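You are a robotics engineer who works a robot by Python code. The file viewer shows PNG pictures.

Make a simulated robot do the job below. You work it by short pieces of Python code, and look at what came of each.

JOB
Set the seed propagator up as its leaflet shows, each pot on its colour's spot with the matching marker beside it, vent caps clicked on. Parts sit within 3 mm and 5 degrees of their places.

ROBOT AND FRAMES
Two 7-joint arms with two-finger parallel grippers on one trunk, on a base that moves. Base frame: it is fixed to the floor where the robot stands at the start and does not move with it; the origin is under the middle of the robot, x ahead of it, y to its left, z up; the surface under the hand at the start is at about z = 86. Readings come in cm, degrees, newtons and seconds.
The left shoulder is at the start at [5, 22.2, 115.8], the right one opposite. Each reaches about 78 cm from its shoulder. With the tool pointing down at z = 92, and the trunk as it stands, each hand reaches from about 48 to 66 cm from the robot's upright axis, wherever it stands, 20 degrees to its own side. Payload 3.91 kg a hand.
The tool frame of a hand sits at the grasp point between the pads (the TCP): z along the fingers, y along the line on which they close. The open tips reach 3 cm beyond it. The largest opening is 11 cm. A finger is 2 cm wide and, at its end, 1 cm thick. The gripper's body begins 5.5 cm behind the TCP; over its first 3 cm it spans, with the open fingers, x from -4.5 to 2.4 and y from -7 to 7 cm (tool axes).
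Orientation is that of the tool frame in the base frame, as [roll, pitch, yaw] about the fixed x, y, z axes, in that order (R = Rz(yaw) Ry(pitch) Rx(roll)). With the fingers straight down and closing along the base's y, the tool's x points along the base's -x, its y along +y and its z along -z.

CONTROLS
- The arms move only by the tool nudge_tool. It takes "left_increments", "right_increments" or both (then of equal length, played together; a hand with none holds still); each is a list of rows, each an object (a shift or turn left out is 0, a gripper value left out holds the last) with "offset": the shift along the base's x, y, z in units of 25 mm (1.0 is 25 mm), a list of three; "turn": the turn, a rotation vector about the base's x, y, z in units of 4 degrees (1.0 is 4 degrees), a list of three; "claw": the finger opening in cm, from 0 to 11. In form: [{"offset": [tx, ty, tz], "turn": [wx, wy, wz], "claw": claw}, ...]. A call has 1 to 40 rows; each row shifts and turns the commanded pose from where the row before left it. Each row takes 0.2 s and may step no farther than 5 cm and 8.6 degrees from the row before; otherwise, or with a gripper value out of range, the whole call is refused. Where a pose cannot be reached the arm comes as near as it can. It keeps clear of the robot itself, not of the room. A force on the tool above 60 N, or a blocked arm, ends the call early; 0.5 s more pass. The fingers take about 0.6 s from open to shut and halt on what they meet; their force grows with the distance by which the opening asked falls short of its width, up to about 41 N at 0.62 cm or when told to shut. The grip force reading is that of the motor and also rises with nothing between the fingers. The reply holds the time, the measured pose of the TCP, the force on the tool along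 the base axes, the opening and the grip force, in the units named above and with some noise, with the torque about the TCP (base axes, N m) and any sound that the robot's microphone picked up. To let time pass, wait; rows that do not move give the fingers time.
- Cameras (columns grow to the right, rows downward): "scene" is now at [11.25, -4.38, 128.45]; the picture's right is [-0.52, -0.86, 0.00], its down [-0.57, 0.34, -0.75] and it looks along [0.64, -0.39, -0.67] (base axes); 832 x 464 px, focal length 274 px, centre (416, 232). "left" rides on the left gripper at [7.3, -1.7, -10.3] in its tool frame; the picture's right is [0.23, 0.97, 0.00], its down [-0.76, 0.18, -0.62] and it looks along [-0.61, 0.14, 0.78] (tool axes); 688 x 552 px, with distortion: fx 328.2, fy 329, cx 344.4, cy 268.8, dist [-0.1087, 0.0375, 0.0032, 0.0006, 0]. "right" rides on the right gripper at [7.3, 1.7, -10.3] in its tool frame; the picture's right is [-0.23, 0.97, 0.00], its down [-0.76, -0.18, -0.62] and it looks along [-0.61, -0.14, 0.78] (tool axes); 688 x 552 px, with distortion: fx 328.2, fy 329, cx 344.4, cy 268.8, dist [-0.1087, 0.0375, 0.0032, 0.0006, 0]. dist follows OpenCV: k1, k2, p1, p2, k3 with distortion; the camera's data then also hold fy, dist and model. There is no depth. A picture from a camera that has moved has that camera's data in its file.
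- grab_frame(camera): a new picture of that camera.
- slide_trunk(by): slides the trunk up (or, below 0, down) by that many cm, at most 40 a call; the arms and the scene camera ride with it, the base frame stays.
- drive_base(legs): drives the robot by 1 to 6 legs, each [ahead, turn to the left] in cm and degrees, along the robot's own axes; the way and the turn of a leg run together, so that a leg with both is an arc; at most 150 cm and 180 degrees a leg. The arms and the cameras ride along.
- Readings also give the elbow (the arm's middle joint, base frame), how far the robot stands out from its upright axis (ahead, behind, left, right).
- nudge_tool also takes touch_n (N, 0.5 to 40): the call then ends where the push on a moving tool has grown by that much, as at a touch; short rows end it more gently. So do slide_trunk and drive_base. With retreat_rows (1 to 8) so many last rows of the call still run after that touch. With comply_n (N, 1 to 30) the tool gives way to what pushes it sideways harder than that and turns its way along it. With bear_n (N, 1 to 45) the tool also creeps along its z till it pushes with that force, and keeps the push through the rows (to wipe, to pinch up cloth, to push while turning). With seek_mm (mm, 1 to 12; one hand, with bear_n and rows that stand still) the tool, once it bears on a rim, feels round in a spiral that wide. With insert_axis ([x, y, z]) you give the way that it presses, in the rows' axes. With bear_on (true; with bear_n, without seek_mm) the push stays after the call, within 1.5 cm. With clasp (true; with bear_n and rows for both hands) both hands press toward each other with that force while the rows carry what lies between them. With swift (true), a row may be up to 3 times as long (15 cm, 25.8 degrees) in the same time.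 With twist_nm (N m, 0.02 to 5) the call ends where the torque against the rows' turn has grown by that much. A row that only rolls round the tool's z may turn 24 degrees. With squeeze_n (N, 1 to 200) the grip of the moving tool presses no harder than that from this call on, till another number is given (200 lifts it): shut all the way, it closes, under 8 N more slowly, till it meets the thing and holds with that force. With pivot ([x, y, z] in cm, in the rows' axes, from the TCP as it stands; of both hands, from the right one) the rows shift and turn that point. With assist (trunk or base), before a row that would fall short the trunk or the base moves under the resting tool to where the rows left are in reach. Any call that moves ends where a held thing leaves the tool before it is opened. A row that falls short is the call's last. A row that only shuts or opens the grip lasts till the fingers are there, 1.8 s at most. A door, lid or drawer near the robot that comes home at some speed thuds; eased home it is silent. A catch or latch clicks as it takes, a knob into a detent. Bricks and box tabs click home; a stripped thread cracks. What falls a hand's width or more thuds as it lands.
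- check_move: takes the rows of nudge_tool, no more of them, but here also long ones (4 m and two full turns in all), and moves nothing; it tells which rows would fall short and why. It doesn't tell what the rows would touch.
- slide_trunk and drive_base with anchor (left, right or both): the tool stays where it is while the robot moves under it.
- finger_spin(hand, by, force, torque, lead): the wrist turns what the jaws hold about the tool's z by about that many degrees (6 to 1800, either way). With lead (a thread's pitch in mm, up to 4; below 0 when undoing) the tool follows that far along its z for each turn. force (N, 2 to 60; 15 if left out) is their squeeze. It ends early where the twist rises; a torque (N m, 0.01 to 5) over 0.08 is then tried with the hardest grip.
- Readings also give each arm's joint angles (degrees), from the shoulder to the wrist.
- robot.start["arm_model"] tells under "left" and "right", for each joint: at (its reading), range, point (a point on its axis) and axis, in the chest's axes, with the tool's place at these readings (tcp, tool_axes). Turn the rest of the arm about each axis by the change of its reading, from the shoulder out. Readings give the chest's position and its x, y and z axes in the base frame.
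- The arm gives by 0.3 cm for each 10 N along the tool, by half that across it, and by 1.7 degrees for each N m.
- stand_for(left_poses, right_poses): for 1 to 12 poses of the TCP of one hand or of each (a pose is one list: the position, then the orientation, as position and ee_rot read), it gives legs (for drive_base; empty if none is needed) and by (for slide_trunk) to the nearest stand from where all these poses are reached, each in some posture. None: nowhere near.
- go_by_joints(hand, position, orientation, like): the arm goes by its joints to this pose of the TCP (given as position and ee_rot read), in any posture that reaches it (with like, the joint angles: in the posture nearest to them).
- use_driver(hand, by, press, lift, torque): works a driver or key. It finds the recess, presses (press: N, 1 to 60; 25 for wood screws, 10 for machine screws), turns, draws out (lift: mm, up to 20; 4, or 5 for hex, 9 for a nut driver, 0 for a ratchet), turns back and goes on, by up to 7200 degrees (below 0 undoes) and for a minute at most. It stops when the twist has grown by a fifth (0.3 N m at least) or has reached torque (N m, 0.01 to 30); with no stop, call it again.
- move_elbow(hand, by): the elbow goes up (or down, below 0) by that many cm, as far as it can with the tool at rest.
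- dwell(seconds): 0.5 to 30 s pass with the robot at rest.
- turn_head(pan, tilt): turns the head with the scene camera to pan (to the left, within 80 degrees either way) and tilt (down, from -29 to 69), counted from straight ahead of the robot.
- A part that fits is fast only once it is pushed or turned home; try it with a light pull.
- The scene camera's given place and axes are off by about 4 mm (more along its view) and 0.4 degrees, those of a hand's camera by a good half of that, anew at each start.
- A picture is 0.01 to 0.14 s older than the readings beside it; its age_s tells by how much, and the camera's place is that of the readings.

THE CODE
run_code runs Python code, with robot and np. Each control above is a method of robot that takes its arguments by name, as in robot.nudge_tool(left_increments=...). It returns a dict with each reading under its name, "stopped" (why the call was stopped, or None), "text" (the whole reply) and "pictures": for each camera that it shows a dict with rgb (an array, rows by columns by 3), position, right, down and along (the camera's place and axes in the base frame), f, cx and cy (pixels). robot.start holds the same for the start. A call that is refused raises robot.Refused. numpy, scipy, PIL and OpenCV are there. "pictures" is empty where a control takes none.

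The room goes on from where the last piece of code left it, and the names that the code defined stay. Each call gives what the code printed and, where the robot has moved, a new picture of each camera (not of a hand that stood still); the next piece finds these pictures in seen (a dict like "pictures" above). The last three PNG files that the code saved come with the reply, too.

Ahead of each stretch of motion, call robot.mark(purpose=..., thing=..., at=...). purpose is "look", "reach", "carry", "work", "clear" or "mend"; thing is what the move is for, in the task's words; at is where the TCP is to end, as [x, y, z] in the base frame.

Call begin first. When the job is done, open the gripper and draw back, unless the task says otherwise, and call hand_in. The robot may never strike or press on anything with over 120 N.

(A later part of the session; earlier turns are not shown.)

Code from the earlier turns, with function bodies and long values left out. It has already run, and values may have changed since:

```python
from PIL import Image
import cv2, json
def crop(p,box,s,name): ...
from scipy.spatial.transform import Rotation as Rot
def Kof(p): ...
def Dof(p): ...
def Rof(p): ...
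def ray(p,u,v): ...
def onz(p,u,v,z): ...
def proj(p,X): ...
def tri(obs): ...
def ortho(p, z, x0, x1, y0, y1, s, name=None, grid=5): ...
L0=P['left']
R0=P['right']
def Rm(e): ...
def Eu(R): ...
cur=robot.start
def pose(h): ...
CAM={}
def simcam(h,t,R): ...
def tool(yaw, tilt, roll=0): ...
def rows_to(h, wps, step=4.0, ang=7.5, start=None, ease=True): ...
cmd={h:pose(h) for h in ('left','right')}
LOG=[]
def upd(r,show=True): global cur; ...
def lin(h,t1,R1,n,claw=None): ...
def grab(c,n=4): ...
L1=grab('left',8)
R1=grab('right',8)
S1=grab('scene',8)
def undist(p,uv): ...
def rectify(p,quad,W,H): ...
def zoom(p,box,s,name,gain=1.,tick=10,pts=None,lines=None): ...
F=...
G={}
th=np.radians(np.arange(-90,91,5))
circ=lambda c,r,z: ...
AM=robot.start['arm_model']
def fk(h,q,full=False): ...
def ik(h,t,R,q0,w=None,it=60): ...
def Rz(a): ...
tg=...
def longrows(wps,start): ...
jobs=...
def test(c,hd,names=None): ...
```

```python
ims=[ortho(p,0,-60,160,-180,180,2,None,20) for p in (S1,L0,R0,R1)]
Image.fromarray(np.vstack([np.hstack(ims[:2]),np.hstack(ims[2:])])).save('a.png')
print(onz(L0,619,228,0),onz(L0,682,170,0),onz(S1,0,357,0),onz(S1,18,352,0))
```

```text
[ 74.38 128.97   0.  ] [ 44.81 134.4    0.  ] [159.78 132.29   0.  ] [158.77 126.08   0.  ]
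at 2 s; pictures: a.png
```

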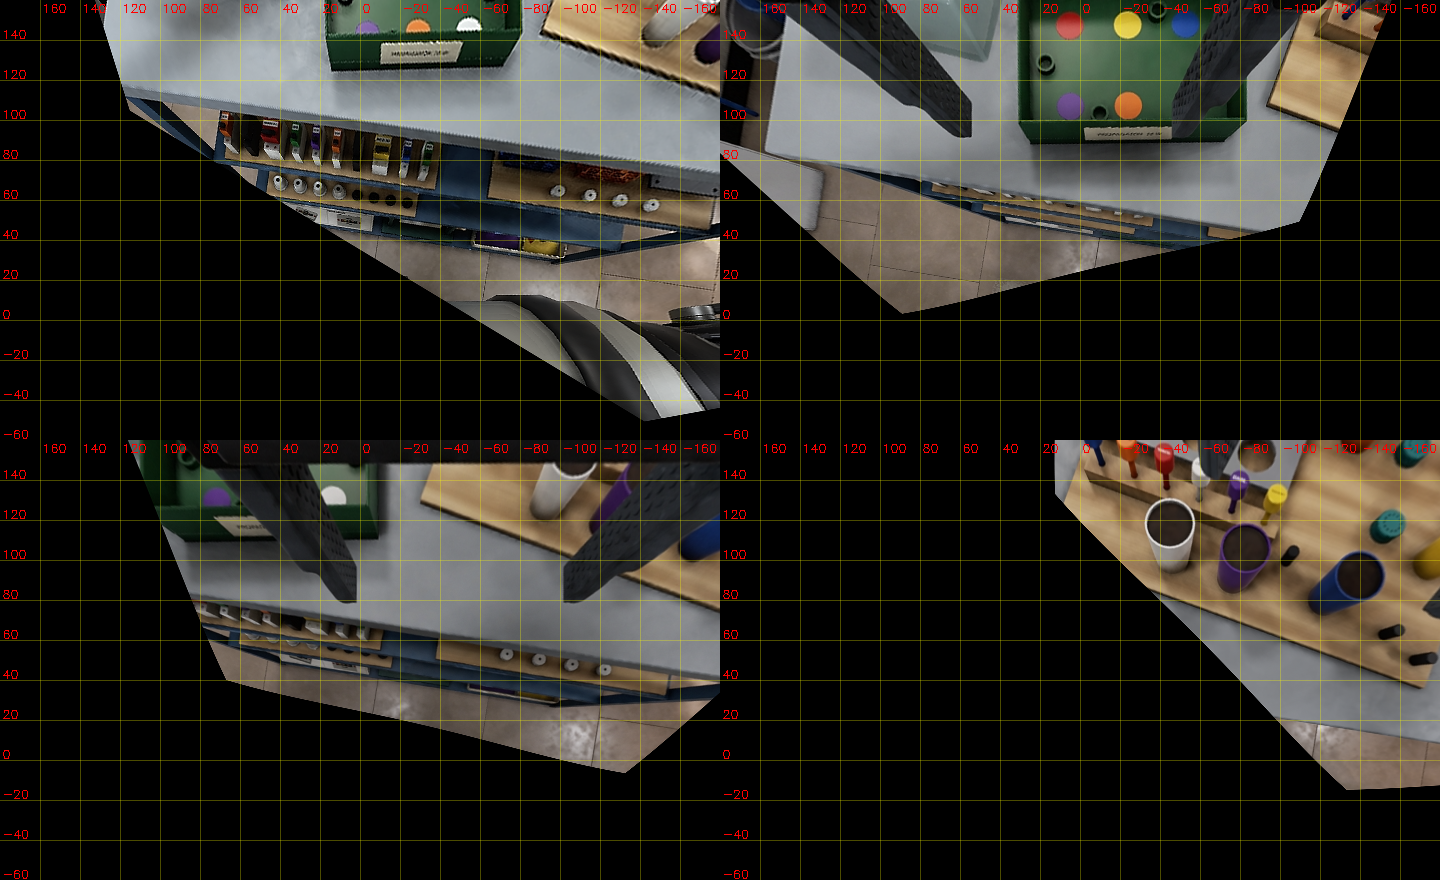

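```python
ch=np.array([0,0,115.7])
tR=np.array([14,-55,110.]);RR=tool(-72,0)
for q0 in ([100,95,-90,100,-90,90,-140],[90,95,-80,100,-90,90,-140],[110,95,-100,100,-90,90,-140]):
    q,e=ik('right',tR-ch,RR,q0); print(q,e,fk('right',q,True)[2][3]+ch)
qg,e=ik('right',tR-ch,RR,[100,95,-90,100,-90,90,-140])
qa=np.array(cur['right_joint angles'])
for f in np.linspace(0,1,7):
    t,R,pts,_=fk('right',qa+(qg-qa)*f,True); print(t+ch,R[:,2],pts[3]+ch)
print('vent',tri([(S1,193.5,212.8),(L1,455,24)]),'handle',tri([(S1,155.5,211.5),(L1,549,60)]))
zoom(L1,(370,0,688,130),4,'a.png',1.5)
```

```text
[  80.33  128.91  -60.43  110.94  -75.88  108.09 -122.14] 0.0002795164583557707 [-11.93 -46.47 119.59]
[  83.3   127.88  -61.24  110.94  -77.13  110.21 -121.6 ] 0.0005364862690522234 [-11.66 -46.79 118.64]
[  78.32  129.66  -59.93  110.96  -75.    106.62 -122.53] 0.00903631231700286 [-12.09 -46.24 120.27]
[ 41.08 -58.09 112.17] [ 0.22 -0.14 -0.97] [  9.34 -50.61 123.78]
[ 38.21 -57.3  115.28] [ 0.18 -0.2  -0.96] [  7.11 -50.1  126.1 ]
[ 33.95 -57.37 117.36] [ 0.14 -0.25 -0.96] [  3.8  -49.54 127.62]
[ 28.69 -57.76 118.04] [ 0.08 -0.26 -0.96] [ -0.27 -48.91 127.93]
[ 23.07 -57.86 117.  ] [ 0.04 -0.23 -0.97] [ -4.62 -48.21 126.73]
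[ 17.88 -57.09 114.2 ] [ 0.01 -0.14 -0.99] [ -8.71 -47.41 123.92]
[ 14. -55. 110.] [ 0. -0. -1.] [-11.93 -46.47 119.59]
vent (array([69.02, 10.56, 96.18]), [0.09, 0.09]) handle (array([69.93, 15.59, 98.05]), [0.23, 0.23])
at 2 s; pictures: a.png
```

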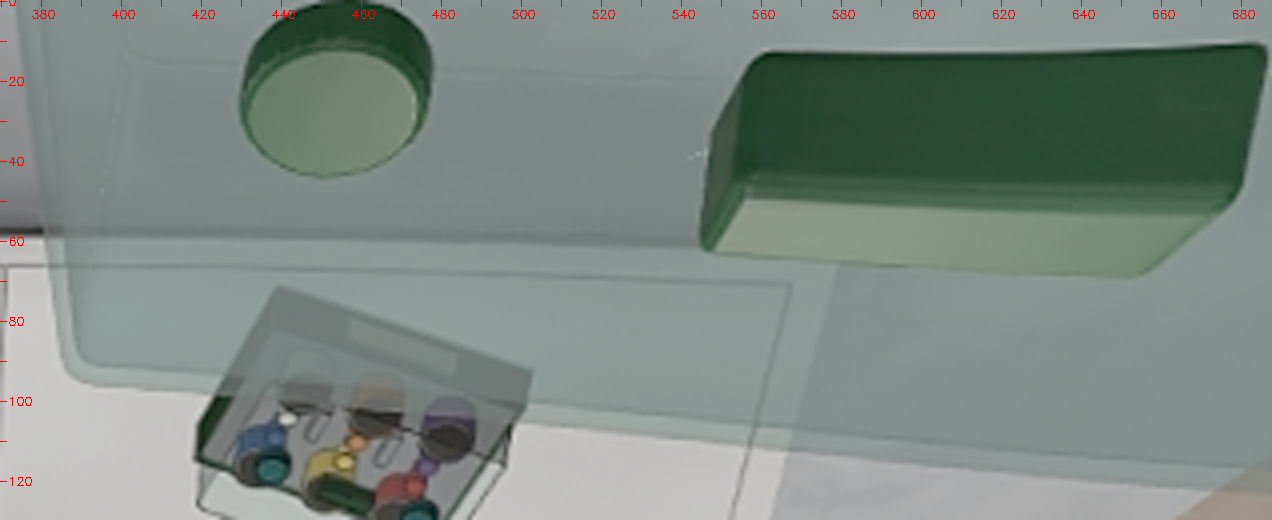

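```python
robot.mark(purpose='reach',thing='first post on the board',at=[49,-65.5,110])
r=upd(robot.go_by_joints(hand='right',position=list(tR),orientation=list(Eu(RR)),like=list(qg)))
if r['stopped'] is None:
    r=upd(robot.drive_base(legs=[[0,95],[-32.6,0],[0,-55]]))
```

```text
time: 6.3
left_position: [63.8, 8.77, 110.41]
left_ee_rot: [-180.0, 50.8, 147.1]
left_contact_force: [0.6, -0.3, 0.4]
left_ft_torque: [0.01, 0.0, 0.01]
left_finger_gap: 10.99
left_finger_force: 0.1
left_joint angles: [98.4, 33.1, -90.9, 80.7, -99.7, 46.0, -159.1]
left_elbow: [30.99, 36.73, 119.87]
right_position: [13.9, -54.95, 110.0]
right_ee_rot: [180.0, 0.2, 107.9]
right_contact_force: [-0.1, -0.4, -0.4]
right_ft_torque: [0.02, 0.03, -0.03]
right_finger_gap: 11.01
right_finger_force: 0.0
right_joint angles: [77.7, 130.2, -60.3, 111.4, -75.0, 105.5, -122.7]
right_elbow: [-12.51, -46.17, 120.74]
trunk travel left (down, up): [-40.0, 8.2]
robot x, y, heading: [-0.25, 0.34, -0.2]
stands out: [69.8, 29.3, 43.1, 59.7]
chest position: [0.0, -0.12, 115.99]
chest axes: [[1.0, 0.0, 0.0], [0.0, 1.0, 0.0], [0.0, 0.0, 1.0]]
head pan, tilt: [-31.1, 41.7]
time: 15.0
left_position: [45.82, 14.61, 110.44]
left_ee_rot: [179.8, 50.9, -172.8]
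left_contact_force: [-0.5, 0.1, 0.6]
left_ft_torque: [0.04, -0.02, -0.04]
left_finger_gap: 10.99
left_finger_force: 0.1
left_joint angles: [98.8, 33.1, -90.7, 80.7, -99.6, 46.5, -159.2]
left_elbow: [2.24, 14.76, 119.45]
right_position: [48.7, -66.31, 110.08]
right_ee_rot: [-179.9, 0.2, 148.0]
right_contact_force: [-0.2, 0.3, 0.4]
right_ft_torque: [-0.03, 0.01, 0.0]
right_finger_gap: 11.01
right_finger_force: 0.1
right_joint angles: [77.4, 130.1, -59.4, 111.1, -74.6, 106.1, -122.6]
right_elbow: [23.13, -76.28, 120.43]
trunk travel left (down, up): [-39.8, 8.4]
robot x, y, heading: [2.57, -33.53, 40.2]
stands out: [69.8, 29.3, 43.1, 59.7]
chest position: [2.62, -33.27, 115.65]
chest axes: [[0.7649, 0.6441, -0.0001], [-0.6441, 0.7649, -0.0001], [0.0, 0.0001, 1.0]]
head pan, tilt: [-31.1, 41.7]
at 15 s; pictures: scene, right, left
```

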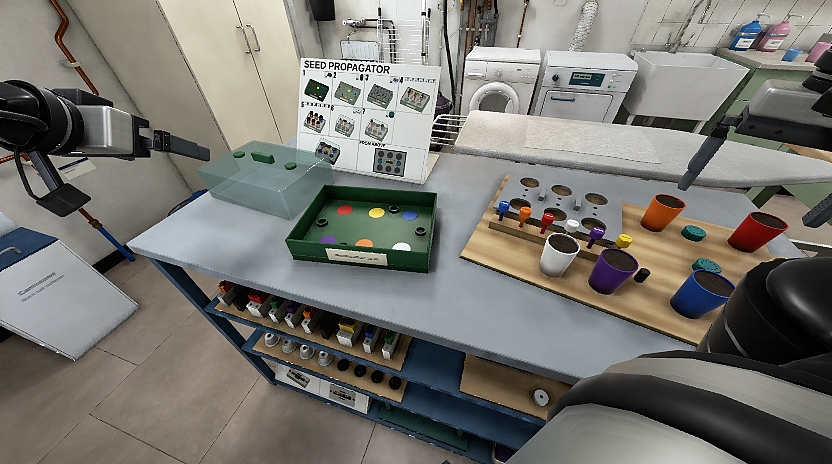

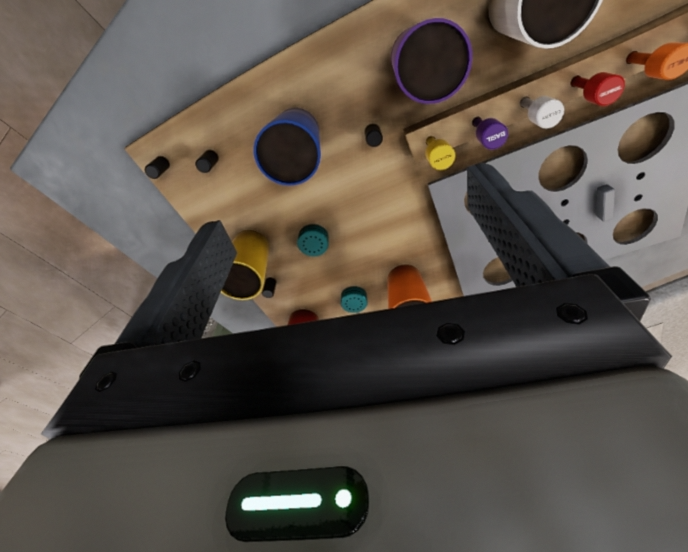

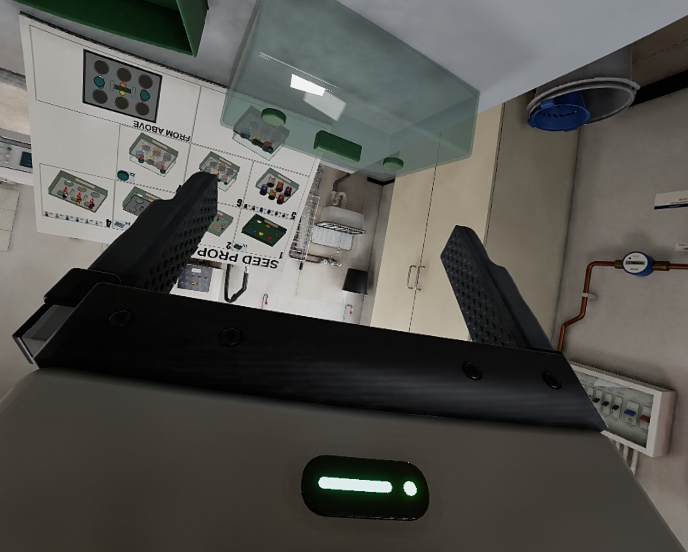

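```python
for i in range(3):
    g=robot.grab_frame(camera='right'); p=g['pictures']['right']; print({k:v for k,v in g.items() if k not in('pictures','text')},p['position'],p['along'],p['age_s'])
R2=grab('right');S2=grab('scene');L2=grab('left')
def offs(h,p,r):
    t=np.array(r[h+'_position']);R=Rm(r[h+'_ee_rot']);return R.T@(p['position']-t),Rot.from_matrix((Rof(p)@R)@CAM[h][1].T).as_rotvec(degrees=True)
print(offs('right',R1,LOG[0]),offs('right',R2,LOG[2]),offs('left',L1,LOG[0]),offs('left',L2,LOG[2]))
zoom(R2,(110,80,420,340),4,'a.png',1.5)
zoom(R2,(380,0,688,300),4,'b.png',1.5)
zoom(S2,(450,160,800,330),4,'c.png',1.2)
```

```text
{'stopped': None, 'taken': ''} [ 43.55 -61.09 120.28] [ 0.44 -0.44 -0.78] 0.1
{'stopped': None, 'taken': ''} [ 43.55 -61.09 120.28] [ 0.44 -0.44 -0.78] 0.1
{'stopped': None, 'taken': ''} [ 43.55 -61.09 120.28] [ 0.44 -0.44 -0.78] 0.1
(array([  7.03,   1.82, -10.25]), array([-0.23, -0.1 ,  0.13])) (array([  7.1 ,   1.68, -10.23]), array([ 0.02, -0.09,  0.04])) (array([  7.44,  -1.76, -10.27]), array([ 0.18, -0.19,  0.07])) (array([  7.47,  -1.73, -10.31]), array([0.05, 0.02, 0.12]))
at 15 s; pictures: a.png, b.png, c.png
```

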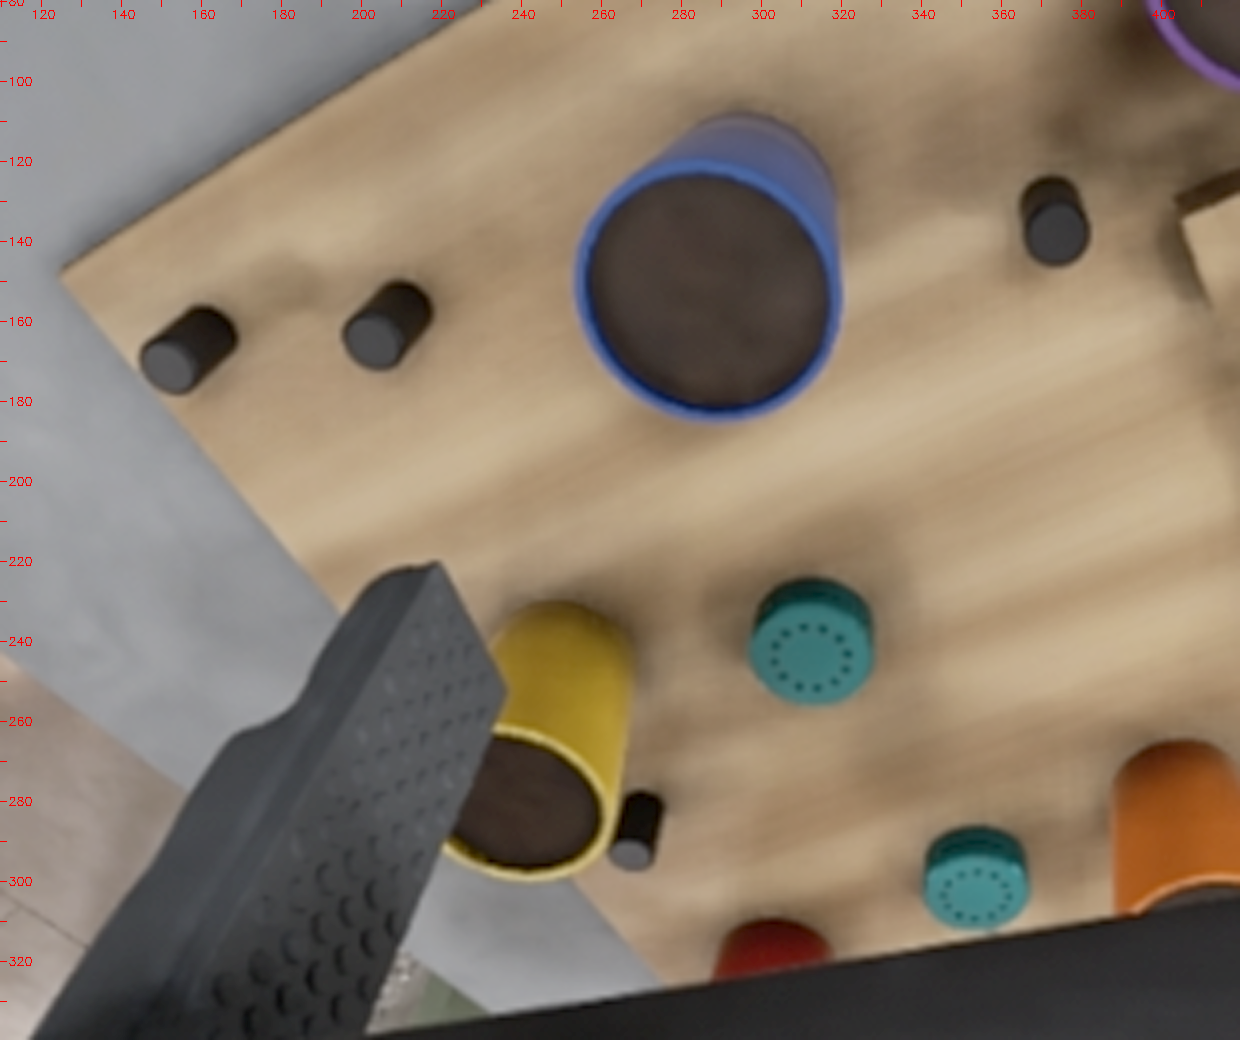

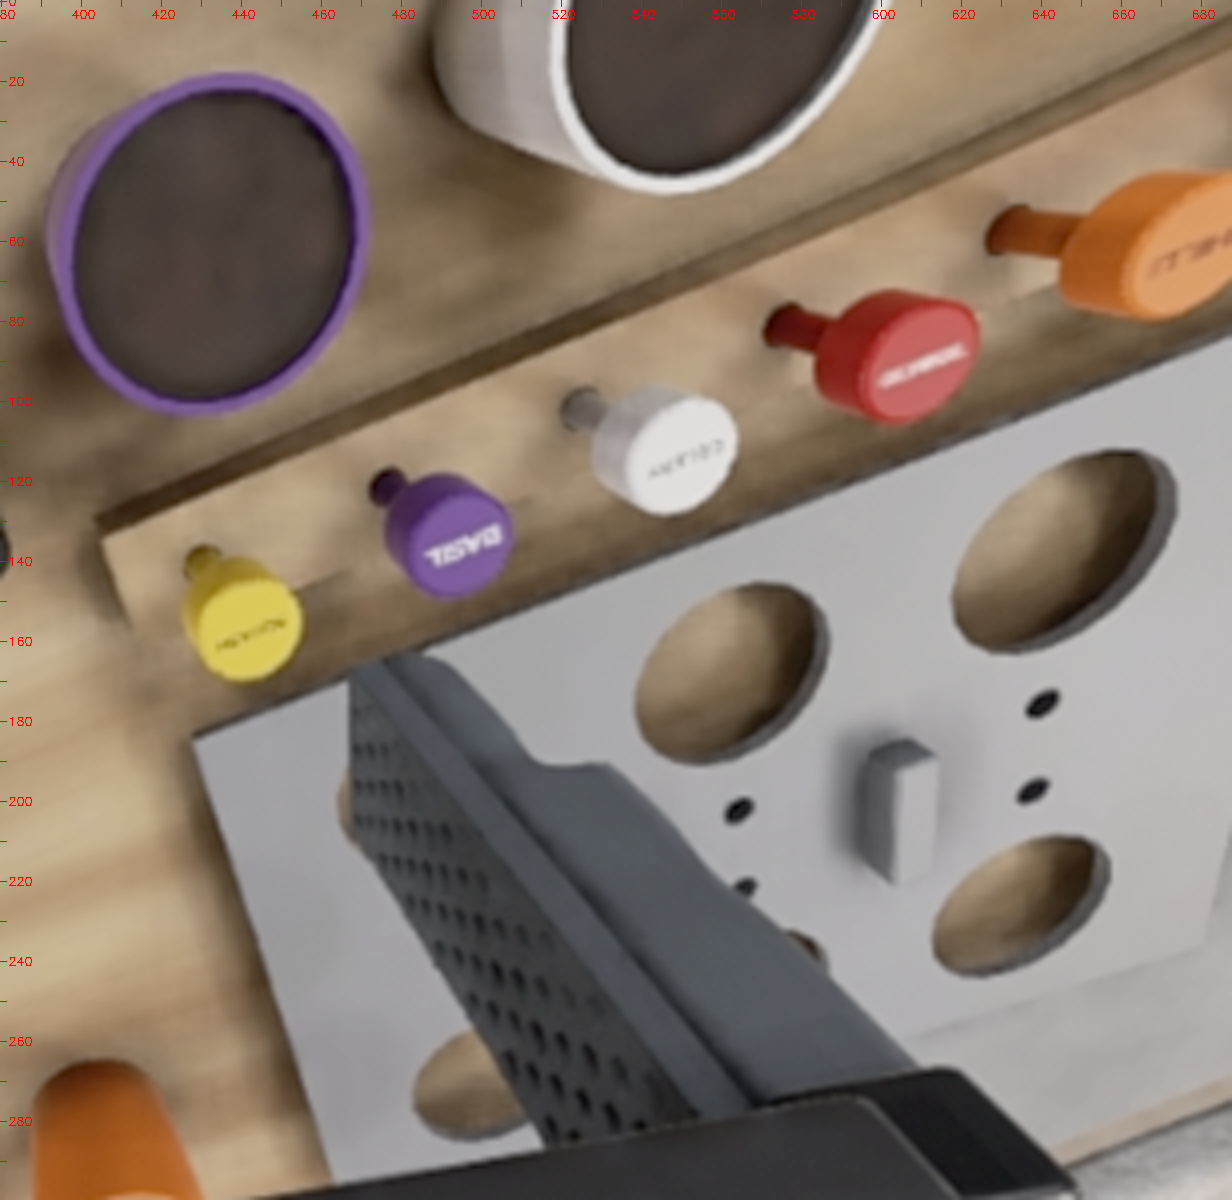

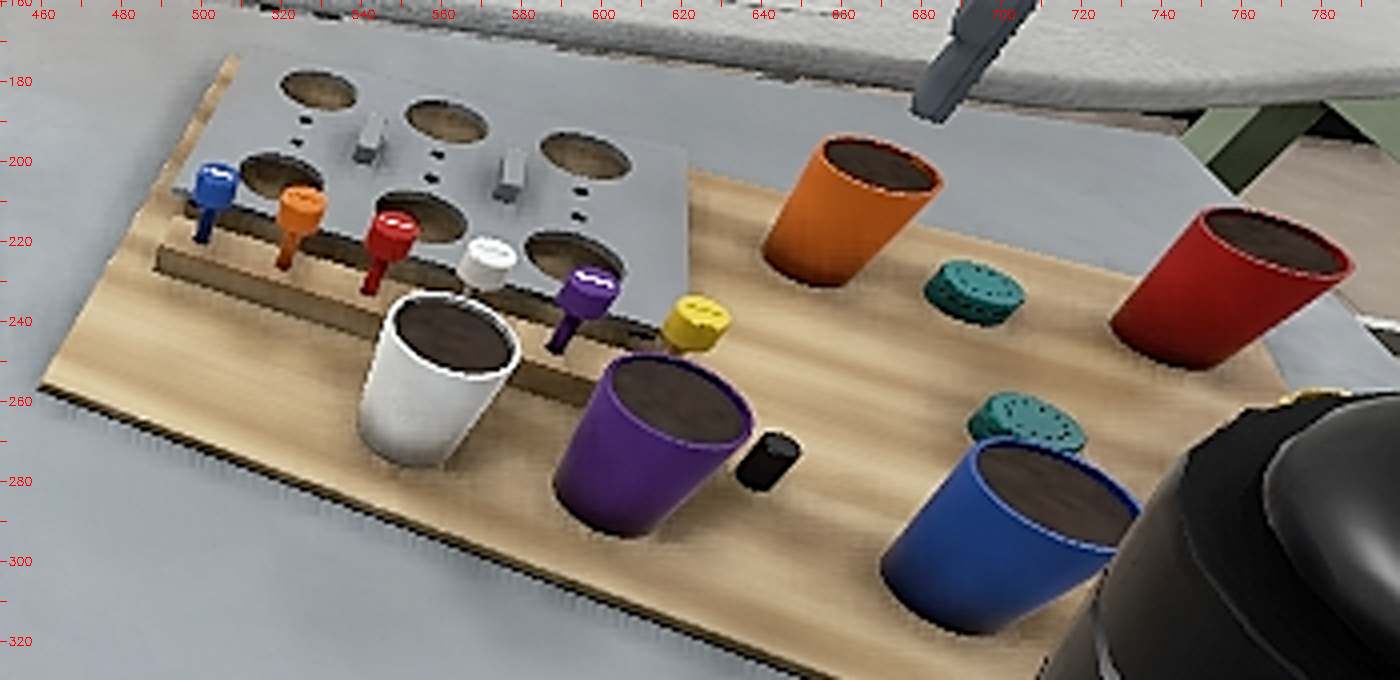

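```python
from scipy.optimize import least_squares
from scipy.ndimage import map_coordinates, gaussian_filter
def circ3(c,r,n=48):
    a=np.linspace(0,2*np.pi,n+1); return np.stack([c[0]+r*np.cos(a),c[1]+r*np.sin(a),np.full(n+1,c[2])],1)
def backz(p,uv,z):
    n=cv2.undistortPointsIter(np.array(uv,float).reshape(-1,1,2),Kof(p),Dof(p),None,None,(3,50,1e-9)).reshape(-1,2)
    d=np.c_[n,np.ones(len(n))]@Rof(p); return p['position']+d*((z-p['position'][2])/d[:,2])[:,None]
def edges(p,uv,nrm,w,sign=0,gam=.6):
    im=(p['rgb']/255.)**gam; s=np.arange(-w-.75,w+.76,.25)
    Pp=uv[:,None,:]+s[None,:,None]*nrm[:,None,:]
    V=np.stack([map_coordinates(im[...,k],[Pp[...,1],Pp[...,0]],order=3,mode='nearest') for k in range(3)],-1)
    D=V[:,6:]-V[:,:-6]; ss=s[3:-3]
    g=np.linalg.norm(D,axis=-1) if sign==0 else np.maximum(sign*D.sum(-1),0)
    i=g.argmax(1); ok=(i>0)&(i<len(ss)-1); i=np.clip(i,1,len(ss)-2); k=np.arange(len(i))
    den=g[k,i-1]-2*g[k,i]+g[k,i+1]; off=np.where(abs(den)>1e-9,.5*(g[k,i-1]-g[k,i+1])/np.where(abs(den)>1e-9,den,1),0)
    e=uv+(ss[i]+.25*np.clip(off,-1,1))[:,None]*nrm
    H,W=im.shape[:2]; ok&=(e[:,0]>1)&(e[:,0]<W-2)&(e[:,1]>1)&(e[:,1]<H-2)
    return e,g[k,i]*ok
def fitcircle(p,c,r,w=2.,sign=0,fixr=False,mask=None,arc=None):
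    c=np.array(c,float)
    for it,ww in enumerate((w,max(1.2,w*.6),1.)):
        X=circ3(c,r,60)[:-1]; uv=proj(p,X); t=np.roll(uv,-1,0)-np.roll(uv,1,0); n=np.c_[t[:,1],-t[:,0]]; n/=np.linalg.norm(n,axis=1)[:,None]
        n*=np.sign(((uv-uv.mean(0))*n).sum(1))[:,None]
        e,g=edges(p,uv,n,ww,sign)
        if mask is not None: g=g*mask(e)
        if arc is not None: g=g*(np.cos(np.radians(np.arange(60)*6-arc[0]))>np.cos(np.radians(arc[1])))
        ok=g>.2*np.percentile(g[g>0],70)
        E=backz(p,e[ok],c[2]); sc=np.linalg.norm(backz(p,e[ok]+n[ok],c[2])-E,axis=1)
        f=lambda v:(np.linalg.norm(E[:,:2]-v[:2],axis=1)-(r if fixr else v[2]))/sc
        s=least_squares(f,[c[0],c[1],r],loss='cauchy',f_scale=.3); c[:2]=s.x[:2]; r=r if fixr else s.x[2]
    return c,r,float(np.median(abs(s.fun))),int(ok.sum())
PIC=dict(S1=S1,S2=S2,R0=R0,R1=R1,R2=R2,L0=L0,L1=L1,L2=L2)
OBS={}
def addc(name,pk,u,v,z,r,w=1.5,**kw):
    p=PIC[pk]; c,rr,m,n=fitcircle(p,onz(p,u,v,z),r,w,**kw); uv=proj(p,c)[0]; OBS.setdefault(name,{})[pk]=uv
    print(name,pk,uv,uv-[u,v],'r',round(rr,2),round(m,2),n); return circ3(c,rr)
def addp(name,pk,u,v): OBS.setdefault(name,{})[pk]=np.array([u,v],float)
for k,o in F.items():
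    if k=='rail':continue
    for p,u,v in o:
        if (k,p is S1)==('postC_top',True): continue
        addp(k,'S1' if p is S1 else 'R1',u,v)
for k,uv in dict(corner_nr=(124.6,147.6),postA_top=(151.6,171.6),postB_top=(202.6,165.1),postC_top=(373.9,138.4),postD_top=(267.4,292.9),cap1=(312.4,243.9),cap2=(353.6,303.1),h1=(640.1,175.6),h2=(637.9,197.4),h3=(564.4,202.4)).items(): addp(k,'R2',*uv)
for k,uv in dict(postC_top=(644,270.8),cap1=(707.5,264),cap2=(694.3,230.8),h1=(523.9,195.2),h2=(526,189.6),h3=(557.4,204.1),h4=(558.9,198.4),h5=(594.4,213.8),h6=(594.9,207.4),m_blue=(504,203.7),m_orange=(525.3,209.5),m_red=(548.3,215.7),m_white=(572.8,222.2),m_purple=(598.3,229.6),m_yellow=(625.5,237)).items(): addp(k,'S2',*uv)
addp('h3','S1',452.6,156.9);addp('h4','S1',450.2,152.9);addp('m_white','S1',479.4,160.3)
ls={k:[] for k in PIC}
for a in [('blue','R2',286.6,152.1,94.3,2.7),('purple','R2',432.9,60.6,94.3,2.7),('blue','R1',283.8,199.5,94.3,2.7),('purple','R1',396.3,138.2,94.3,2.7),('white','R1',494.5,95.3,94.3,2.7),('yellow','R1',248.5,279,94.3,2.7),('orange','R1',385,294,94.3,2.7),
 ('white','S2',563,243,94.3,2.7),('purple','S2',619,259.3,94.3,2.7),('orange','S2',670,200.7,94.3,2.7),('red','S2',768.5,220,94.3,2.7),('blue','S2',715,283,94.3,2.7),
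 ('m_yellow','R2',442.1,156.6,93.5,1.05),('m_purple','R2',494.6,135.9,93.5,1.05),('m_white','R2',549.9,113.4,93.5,1.05),('m_red','R2',609.4,89.9,93.5,1.05),
 ('H_fl','R2',645.6,137.4,88.7,2.45),('H_fm','R2',562.6,167.9,88.7,2.45),('H_bL','R2',634.9,226.1,88.7,2.45),('H_fl','R1',573,162.5,88.7,2.45),('H_fr','R1',445.7,205.5,88.7,2.45),('H_bl','R1',459,253.5,88.7,2.45),
 ('H_bL','S2',529.3,182,88.7,2.45),('H_bm','S2',561.3,190,88.7,2.45),('H_bl','S2',596,198.7,88.7,2.45),('H_bL','S1',422.8,149,88.7,2.45),('H_bm','S1',446.6,147,88.7,2.45),('H_bl','S1',470,144.8,88.7,2.45)]:
    ls[a[1]].append(addc(*a))
addp('red','S1',554.5,124)
zoom(R2,(230,0,688,260),3,'a.png',1.5,lines=ls['R2'])
zoom(S2,(450,160,800,330),4,'b.png',1.2,lines=ls['S2'])
zoom(S2,(190,135,450,285),5.5,'c.png',1.4)
```

```text
blue R2 [287.28 152.28] [0.68 0.18] r 2.64 0.13 38
purple R2 [433.8   60.39] [ 0.9  -0.21] r 2.63 0.32 32
blue R1 [284.17 199.97] [0.37 0.47] r 2.6 0.17 51
purple R1 [395.88 137.86] [-0.42 -0.34] r 2.7 0.19 32
white R1 [494.96  95.49] [0.46 0.19] r 2.59 0.28 39
yellow R1 [247.71 278.79] [-0.79 -0.21] r 2.55 0.12 39
orange R1 [385.45 294.56] [0.45 0.56] r 2.41 0.07 60
white S2 [563.43 242.33] [ 0.43 -0.67] r 2.66 0.18 47
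purple S2 [619.52 259.05] [ 0.52 -0.25] r 2.57 0.14 53
orange S2 [669.46 200.63] [-0.54 -0.07] r 2.54 0.09 60
red S2 [769.07 220.43] [0.57 0.43] r 2.73 0.25 51
blue S2 [714.07 282.42] [-0.93 -0.58] r 2.53 0.06 52
m_yellow R2 [441.94 157.21] [-0.16  0.61] r 1.09 0.1 59
m_purple R2 [494.84 136.5 ] [0.24 0.6 ] r 1.07 0.22 55
m_white R2 [549.74 114.12] [-0.16  0.72] r 1.1 0.07 57
m_red R2 [609.02  90.53] [-0.38  0.63] r 1.08 0.14 54
H_fl R2 [644.57 138.78] [-1.03  1.38] r 2.49 0.1 60
H_fm R2 [562.33 168.98] [-0.27  1.08] r 2.49 0.08 60
H_bL R2 [634.26 226.72] [-0.64  0.62] r 2.48 0.09 60
H_fl R1 [572.35 163.42] [-0.65  0.92] r 2.47 0.06 58
H_fr R1 [445.6  206.34] [-0.1   0.84] r 2.47 0.07 60
H_bl R1 [459.03 254.01] [0.03 0.51] r 2.46 0.05 60
H_bL S2 [529.38 182.  ] [0.08 0.  ] r 2.56 0.1 57
H_bm S2 [561.2  189.83] [-0.1  -0.17] r 2.56 0.08 60
H_bl S2 [595.83 198.41] [-0.17 -0.29] r 2.57 0.08 60
H_bL S1 [422.75 149.16] [-0.05  0.16] r 2.59 0.08 56
H_bm S1 [446.49 146.92] [-0.11 -0.08] r 2.53 0.11 60
H_bl S1 [469.92 144.67] [-0.08 -0.13] r 2.56 0.07 60
at 15 s; pictures: a.png, b.png, c.png
```

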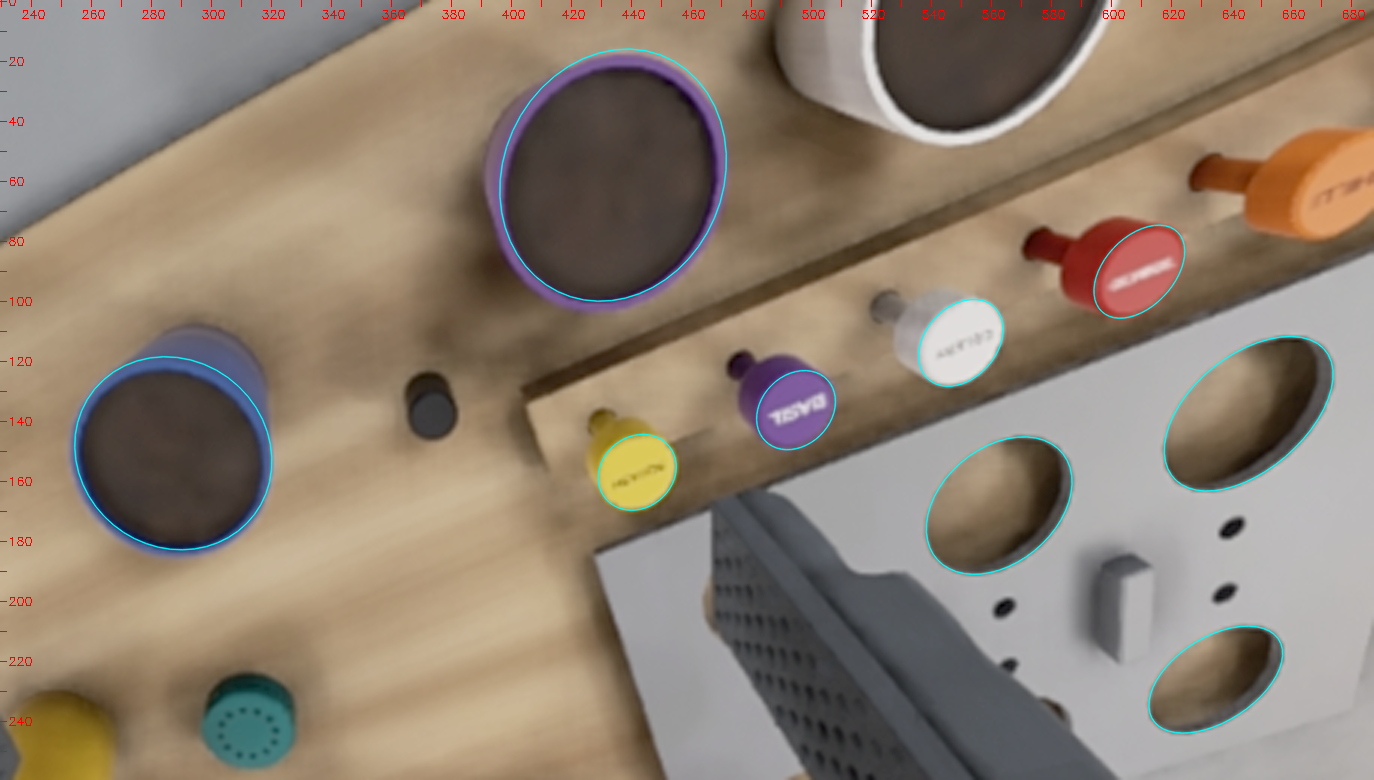

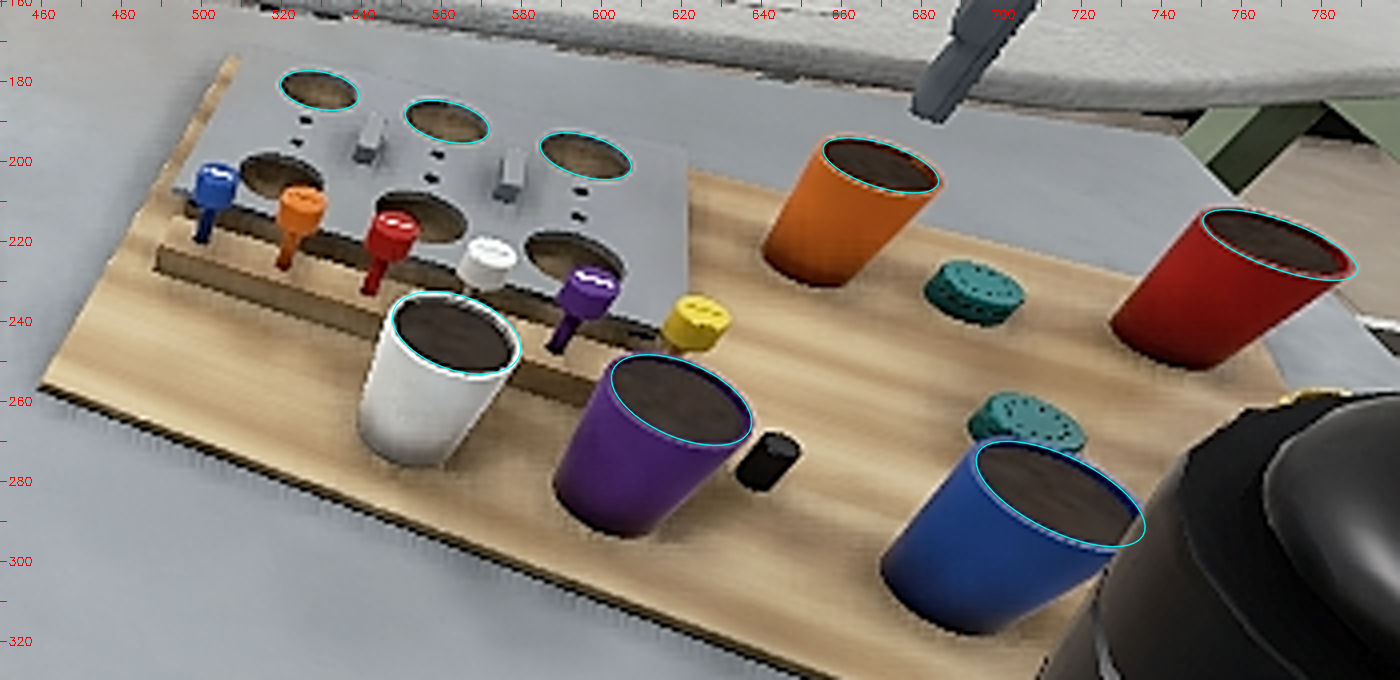

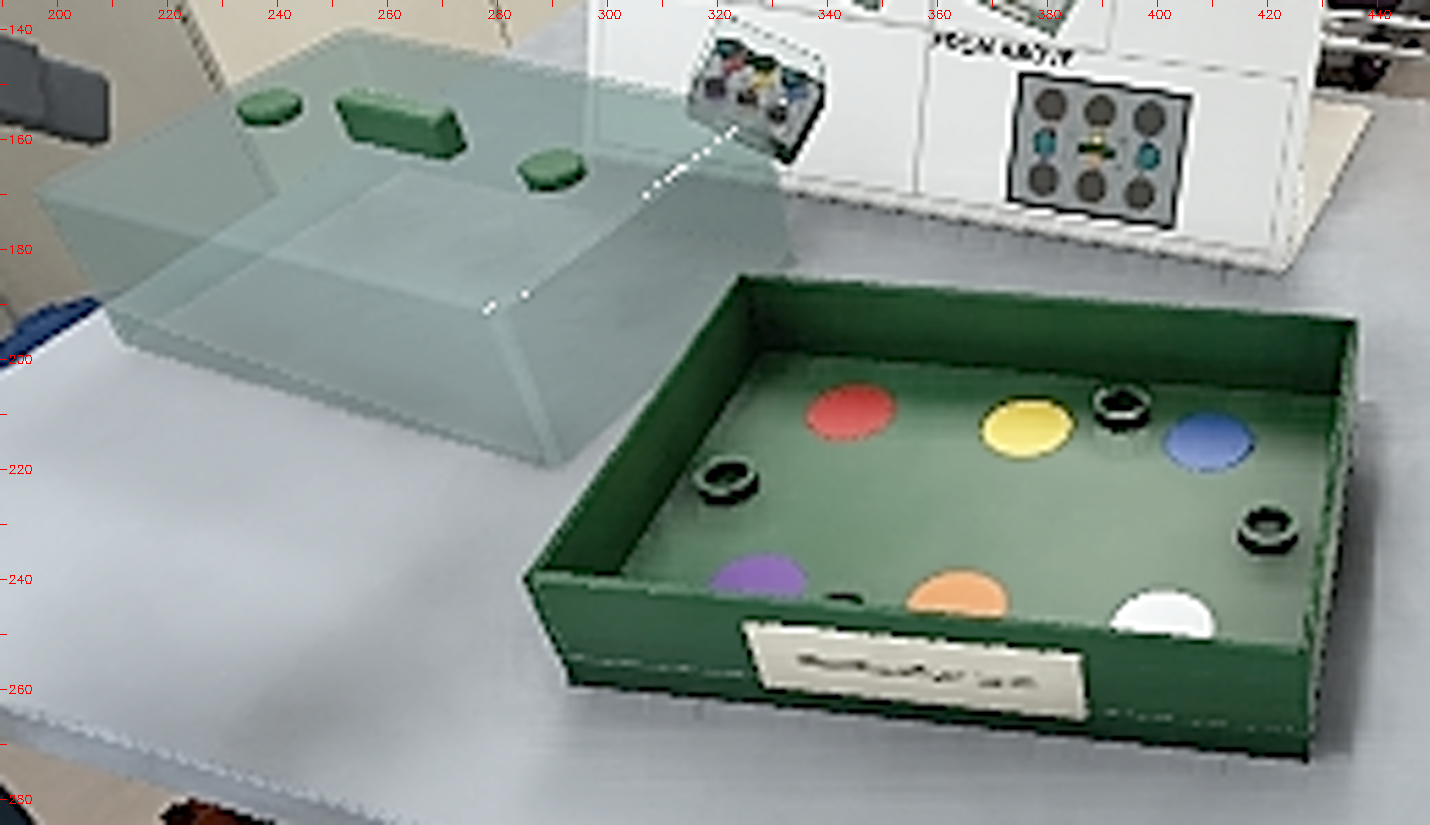

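```python
for a in [('s_red','L0',318.8,297.5),('s_yellow','L0',261.5,288.5),('s_blue','L0',203,279),('s_orange','L0',268,218.7),('s_purple','L0',335.2,230.7),
 ('s_red','S1',290.3,232.8),('s_yellow','S1',326,220.4),('s_blue','S1',357.8,209.3),('s_red','S2',344.2,209.5),('s_yellow','S2',376.3,212.3),('s_blue','S2',409.3,215)]:
    addc(*a,86.9,1.95)
for k,d in dict(kL=dict(L0=(351.2,274.3),S1=(279.7,252.5),S2=(321.2,221.3)),kB=dict(L0=(231,294.6),S1=(340,209.3),S2=(393.4,207.9)),kR=dict(S1=(380.5,215),S2=(420.3,230.1)),
  tFL=dict(L0=(398.7,226.8),S1=(269.6,282),S2=(284.6,240)),tFR=dict(L0=(124.6,176.5),S1=(412.3,224),S2=(428.7,253.3)),tBL=dict(S1=(251,217.5),S2=(324,184.5)),tBR=dict(S1=(370.3,179.9),S2=(436.7,192.8)),
  bFL=dict(L0=(393.2,202.8),S1=(281,300.5),S2=(292.8,259.2)),bFR=dict(L0=(149.8,156.5),S1=(412.5,242.5),S2=(427.5,273)),
  vR=dict(S1=(193.5,212.8),L1=(452.7,28),S2=(290,164.3)),vL=dict(S1=(87,231.5),S2=(238.5,153.2))).items():
    for pk,uv in d.items(): addp(k,pk,*uv)
addp('corner_nl','S1',423,218.3);addp('corner_nl','S2',459.5,255.8);addp('corner_nl','L0',103.5,189.3);addp('corner_nl','R0',402,278)
GRP={'pots':['blue','purple','white','yellow','orange','red'],'posts':['postA_top','postB_top','postC_top','postD_top'],'mk':['m_'+c for c in ('blue','orange','red','white','purple','yellow')],
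 'plate':['h1','h2','h3','h4','h5','h6','H_fl','H_fm','H_fr','H_bL','H_bm','H_bl'],'caps':['cap1','cap2'],'spots':['s_red','s_yellow','s_blue','s_orange','s_purple','s_white'],'sock':['kL','kB','kR','kF'],'rim':['tFL','tFR','tBL','tBR'],'bot':['bFL','bFR'],'vent':['vR','vL'],'brd':['corner_nr','corner_nl']}
COR={c:np.zeros(6) for c in 'SRL'}
def corr(p,v):
    q=dict(p); M=Rof(p); q['position']=p['position']+M.T@v[:3]; M=Rot.from_rotvec(v[3:],degrees=True).as_matrix()@M; q['right'],q['down'],q['along']=M; return q
def cal(p,c): return corr(p,COR[c])
def BA(show=True,sp=.04,sr=.04,extra=None):
    gof={n:g for g,ns in GRP.items() for n in ns}
    names=[n for n in OBS if len(OBS[n])>1 or n in gof]; pk=sorted({k for n in names for k in OBS[n]}); gs=sorted({gof[n] for n in names if n in gof})
    X0={n:(tri([(cal(PIC[k],k[0]),*uv) for k,uv in OBS[n].items()])[0] if len(OBS[n])>1 else None) for n in names}
    gz=[np.median([X0[n][2] for n in GRP[g] if X0.get(n) is not None]) for g in gs]
    for n in names:
        if X0[n] is None: k,uv=next(iter(OBS[n].items())); X0[n]=onz(PIC[k],*uv,gz[gs.index(gof[n])])
    v0=np.r_[COR['S'],COR['R'],COR['L'],np.zeros(6*len(pk)),gz,np.ravel([X0[n] for n in names])]; o1=18+6*len(pk); o2=o1+len(gs)
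    idx={k:[i for i,n in enumerate(names) if k in OBS[n]] for k in pk}
    UV={k:np.array([OBS[names[i]][k] for i in idx[k]]) for k in pk}; W={k:np.array([1/(1. if gof.get(names[i])=='pots' else .35) for i in idx[k]])[:,None] for k in pk}
    gi=[(i,gs.index(gof[n])) for i,n in enumerate(names) if n in gof]; gi=np.array(gi)
    def f(v,det=False):
        X=v[o2:].reshape(-1,3); out=[]; D={}
        for j,k in enumerate(pk):
            c='SRL'.index(k[0]); e=proj(corr(PIC[k],v[6*c:6*c+6]+v[18+6*j:24+6*j]),X[idx[k]])-UV[k]; D[k]=e; out.append((e*W[k]).ravel())
        if det: return D
        out+=[v[:6]/.4,v[6:18]/.25,(v[18:o1].reshape(-1,6)/[sp,sp,sp,sr,sr,sr]).ravel(),(X[gi[:,0],2]-v[o1:o2][gi[:,1]])/.02]
        if extra: out.append(extra(v))
        return np.concatenate(out)
    s=least_squares(f,v0,loss='soft_l1',f_scale=2,x_scale='jac'); v=s.x
    for c in range(3): COR['SRL'[c]]=v[6*c:6*c+6]
    X=v[o2:].reshape(-1,3); G.update({n:X[i] for i,n in enumerate(names)})
    sd=np.sqrt(np.diag(np.linalg.inv(s.jac.T@s.jac)))
    D=f(v,True); print('cost',round(s.cost,1),{c:COR[c] for c in COR},'sdR',sd[6:12])
    for j,k in enumerate(pk): print(k,v[18+6*j:24+6*j],'rms',np.sqrt((D[k]**2).mean()).round(2),[(names[i],e.round(1)) for i,e in zip(idx[k],D[k]) if np.linalg.norm(e)>1.1])
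    if show:
        for i,n in enumerate(names): print(n,X[i],sd[o2+3*i:o2+3*i+3])
BA()
t,R=pose('right')
for q in ([1,-5.5,3],[-1,-5.5,3],[1,5.5,3],[-1,5.5,3]): print(q,proj(R2,t+R@q),proj(cal(R2,'R'),t+R@q))
```

```text
s_red L0 [319.03 298.21] [0.23 0.71] r 1.92 0.13 60
s_yellow L0 [261.99 288.77] [0.49 0.27] r 1.93 0.06 60
s_blue L0 [203.67 279.49] [0.67 0.49] r 1.93 0.13 60
s_orange L0 [268.5  219.12] [0.5  0.42] r 1.92 0.07 59
s_purple L0 [335.38 231.45] [0.18 0.75] r 1.84 0.12 55
s_red S1 [291.   232.63] [ 0.7  -0.17] r 1.95 0.14 49
s_yellow S1 [325.92 220.43] [-0.08  0.03] r 1.97 0.06 60
s_blue S1 [357.72 209.15] [-0.08 -0.15] r 1.92 0.16 60
s_red S2 [344.24 209.47] [ 0.04 -0.03] r 1.97 0.19 60
s_yellow S2 [376.25 212.2 ] [-0.05 -0.1 ] r 1.96 0.08 60
s_blue S2 [409.16 214.73] [-0.14 -0.27] r 1.79 0.13 56
cost 53.2 {'S': array([ 0.15, -0.  ,  0.11,  0.44, -0.15, -0.39]), 'R': array([ 0.1 ,  0.27,  0.2 , -0.11, -0.11,  0.08]), 'L': array([ 0.56,  0.03, -0.33, -0.05, -0.15,  0.26])} sdR [0.14 0.15 0.13 0.14 0.12 0.12]
L0 [ 0.01  0.   -0.01 -0.   -0.    0.01] rms 0.14 []
L1 [-0. -0. -0. -0.  0.  0.] rms 0.01 []
R0 [ 0.    0.01 -0.    0.01 -0.   -0.  ] rms 0.08 []
R1 [ 0.01  0.   -0.03 -0.02  0.03 -0.  ] rms 0.3 []
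R2 [-0.01 -0.01  0.04  0.01 -0.03  0.01] rms 0.24 []
S1 [-0.   -0.01  0.01 -0.    0.02 -0.01] rms 0.24 []
S2 [ 0.01  0.01 -0.01  0.01 -0.02  0.  ] rms 0.26 []
corner_nr [ 34.8  -85.21  86.45] [0.15 0.2  0.17]
postA_top [ 38.67 -83.7   89.2 ] [0.14 0.19 0.16]
postB_top [ 42.26 -79.42  89.21] [0.14 0.18 0.16]
postC_top [ 52.39 -65.84  89.2 ] [0.13 0.14 0.16]
postD_top [ 57.33 -88.64  89.2 ] [0.16 0.21 0.16]
white [ 52.59 -50.05  93.91] [0.17 0.14 0.16]
purple [ 49.88 -58.41  93.91] [0.14 0.14 0.16]
blue [ 46.93 -70.91  93.91] [0.14 0.17 0.16]
yellow [ 51.69 -85.33  93.91] [0.23 0.3  0.17]
orange [ 69.26 -75.48  93.91] [0.29 0.25 0.17]
cap1 [ 56.75 -79.37  88.27] [0.16 0.19 0.19]
cap2 [ 67.15 -82.68  88.26] [0.19 0.21 0.19]
m_blue [ 64.1  -40.96  93.35] [0.16 0.13 0.13]
m_orange [ 62.52 -45.22  93.35] [0.15 0.13 0.13]
m_red [ 61.04 -49.48  93.35] [0.14 0.13 0.13]
m_purple [ 57.97 -57.95  93.35] [0.14 0.13 0.13]
m_yellow [ 56.42 -62.17  93.36] [0.14 0.14 0.13]
h1 [ 75.06 -47.66  88.62] [0.18 0.14 0.15]
h2 [ 77.67 -48.59  88.62] [0.19 0.14 0.15]
h5 [ 69.57 -62.7   88.63] [0.18 0.15 0.15]
h6 [ 72.2  -63.67  88.62] [0.19 0.16 0.15]
H_bl [ 76.13 -65.09  88.63] [0.2  0.16 0.15]
H_fl [ 71.11 -46.2   88.62] [0.17 0.13 0.15]
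h3 [ 72.34 -55.17  88.62] [0.17 0.14 0.15]
h4 [ 74.82 -56.07  88.62] [0.22 0.17 0.15]
m_white [ 59.49 -53.71  93.36] [0.14 0.13 0.13]
red [ 64.95 -91.13  93.91] [0.38 0.39 0.17]
H_fm [ 68.36 -53.74  88.62] [0.16 0.14 0.15]
H_bL [ 81.6  -50.04  88.62] [0.2  0.15 0.15]
H_fr [ 65.66 -61.27  88.62] [0.17 0.15 0.15]
H_bm [ 78.89 -57.56  88.62] [0.23 0.18 0.15]
s_red [63.95 -4.24 87.62] [0.17 0.14 0.17]
s_yellow [ 64.05 -12.19  87.61] [0.17 0.14 0.17]
s_blue [ 64.23 -20.18  87.61] [0.16 0.14 0.17]
s_orange [ 52.87 -12.34  87.62] [0.13 0.13 0.17]
s_purple [52.75 -4.34 87.62] [0.14 0.13 0.17]
kL [58.17 -1.   88.29] [0.16 0.14 0.17]
kB [ 65.48 -16.23  88.29] [0.18 0.14 0.17]
kR [ 58.45 -23.6   88.29] [0.17 0.14 0.17]
tFL [48.35  1.61 91.33] [0.13 0.13 0.14]
tFR [ 48.83 -26.49  91.33] [0.11 0.13 0.14]
tBL [68.53  1.9  91.33] [0.21 0.16 0.14]
tBR [ 68.95 -26.13  91.33] [0.19 0.15 0.14]
bFL [48.25  1.59 85.99] [0.14 0.14 0.16]
bFR [ 48.71 -26.47  85.99] [0.11 0.13 0.16]
vR [70.49 10.71 95.04] [0.2  0.14 0.14]
vL [74.29 27.32 95.04] [0.26 0.19 0.14]
corner_nl [ 53.8  -32.41  86.45] [0.13 0.14 0.17]
[1, -5.5, 3] [[223.78 218.98]] [[219.56 213.  ]]
[-1, -5.5, 3] [[241.02 252.79]] [[237.14 247.64]]
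[1, 5.5, 3] [[464.69 167.57]] [[463.3  160.63]]
[-1, 5.5, 3] [[465.41 208.6 ]] [[464.11 202.68]]
at 15 s; pictures: none, as the robot has not moved
```

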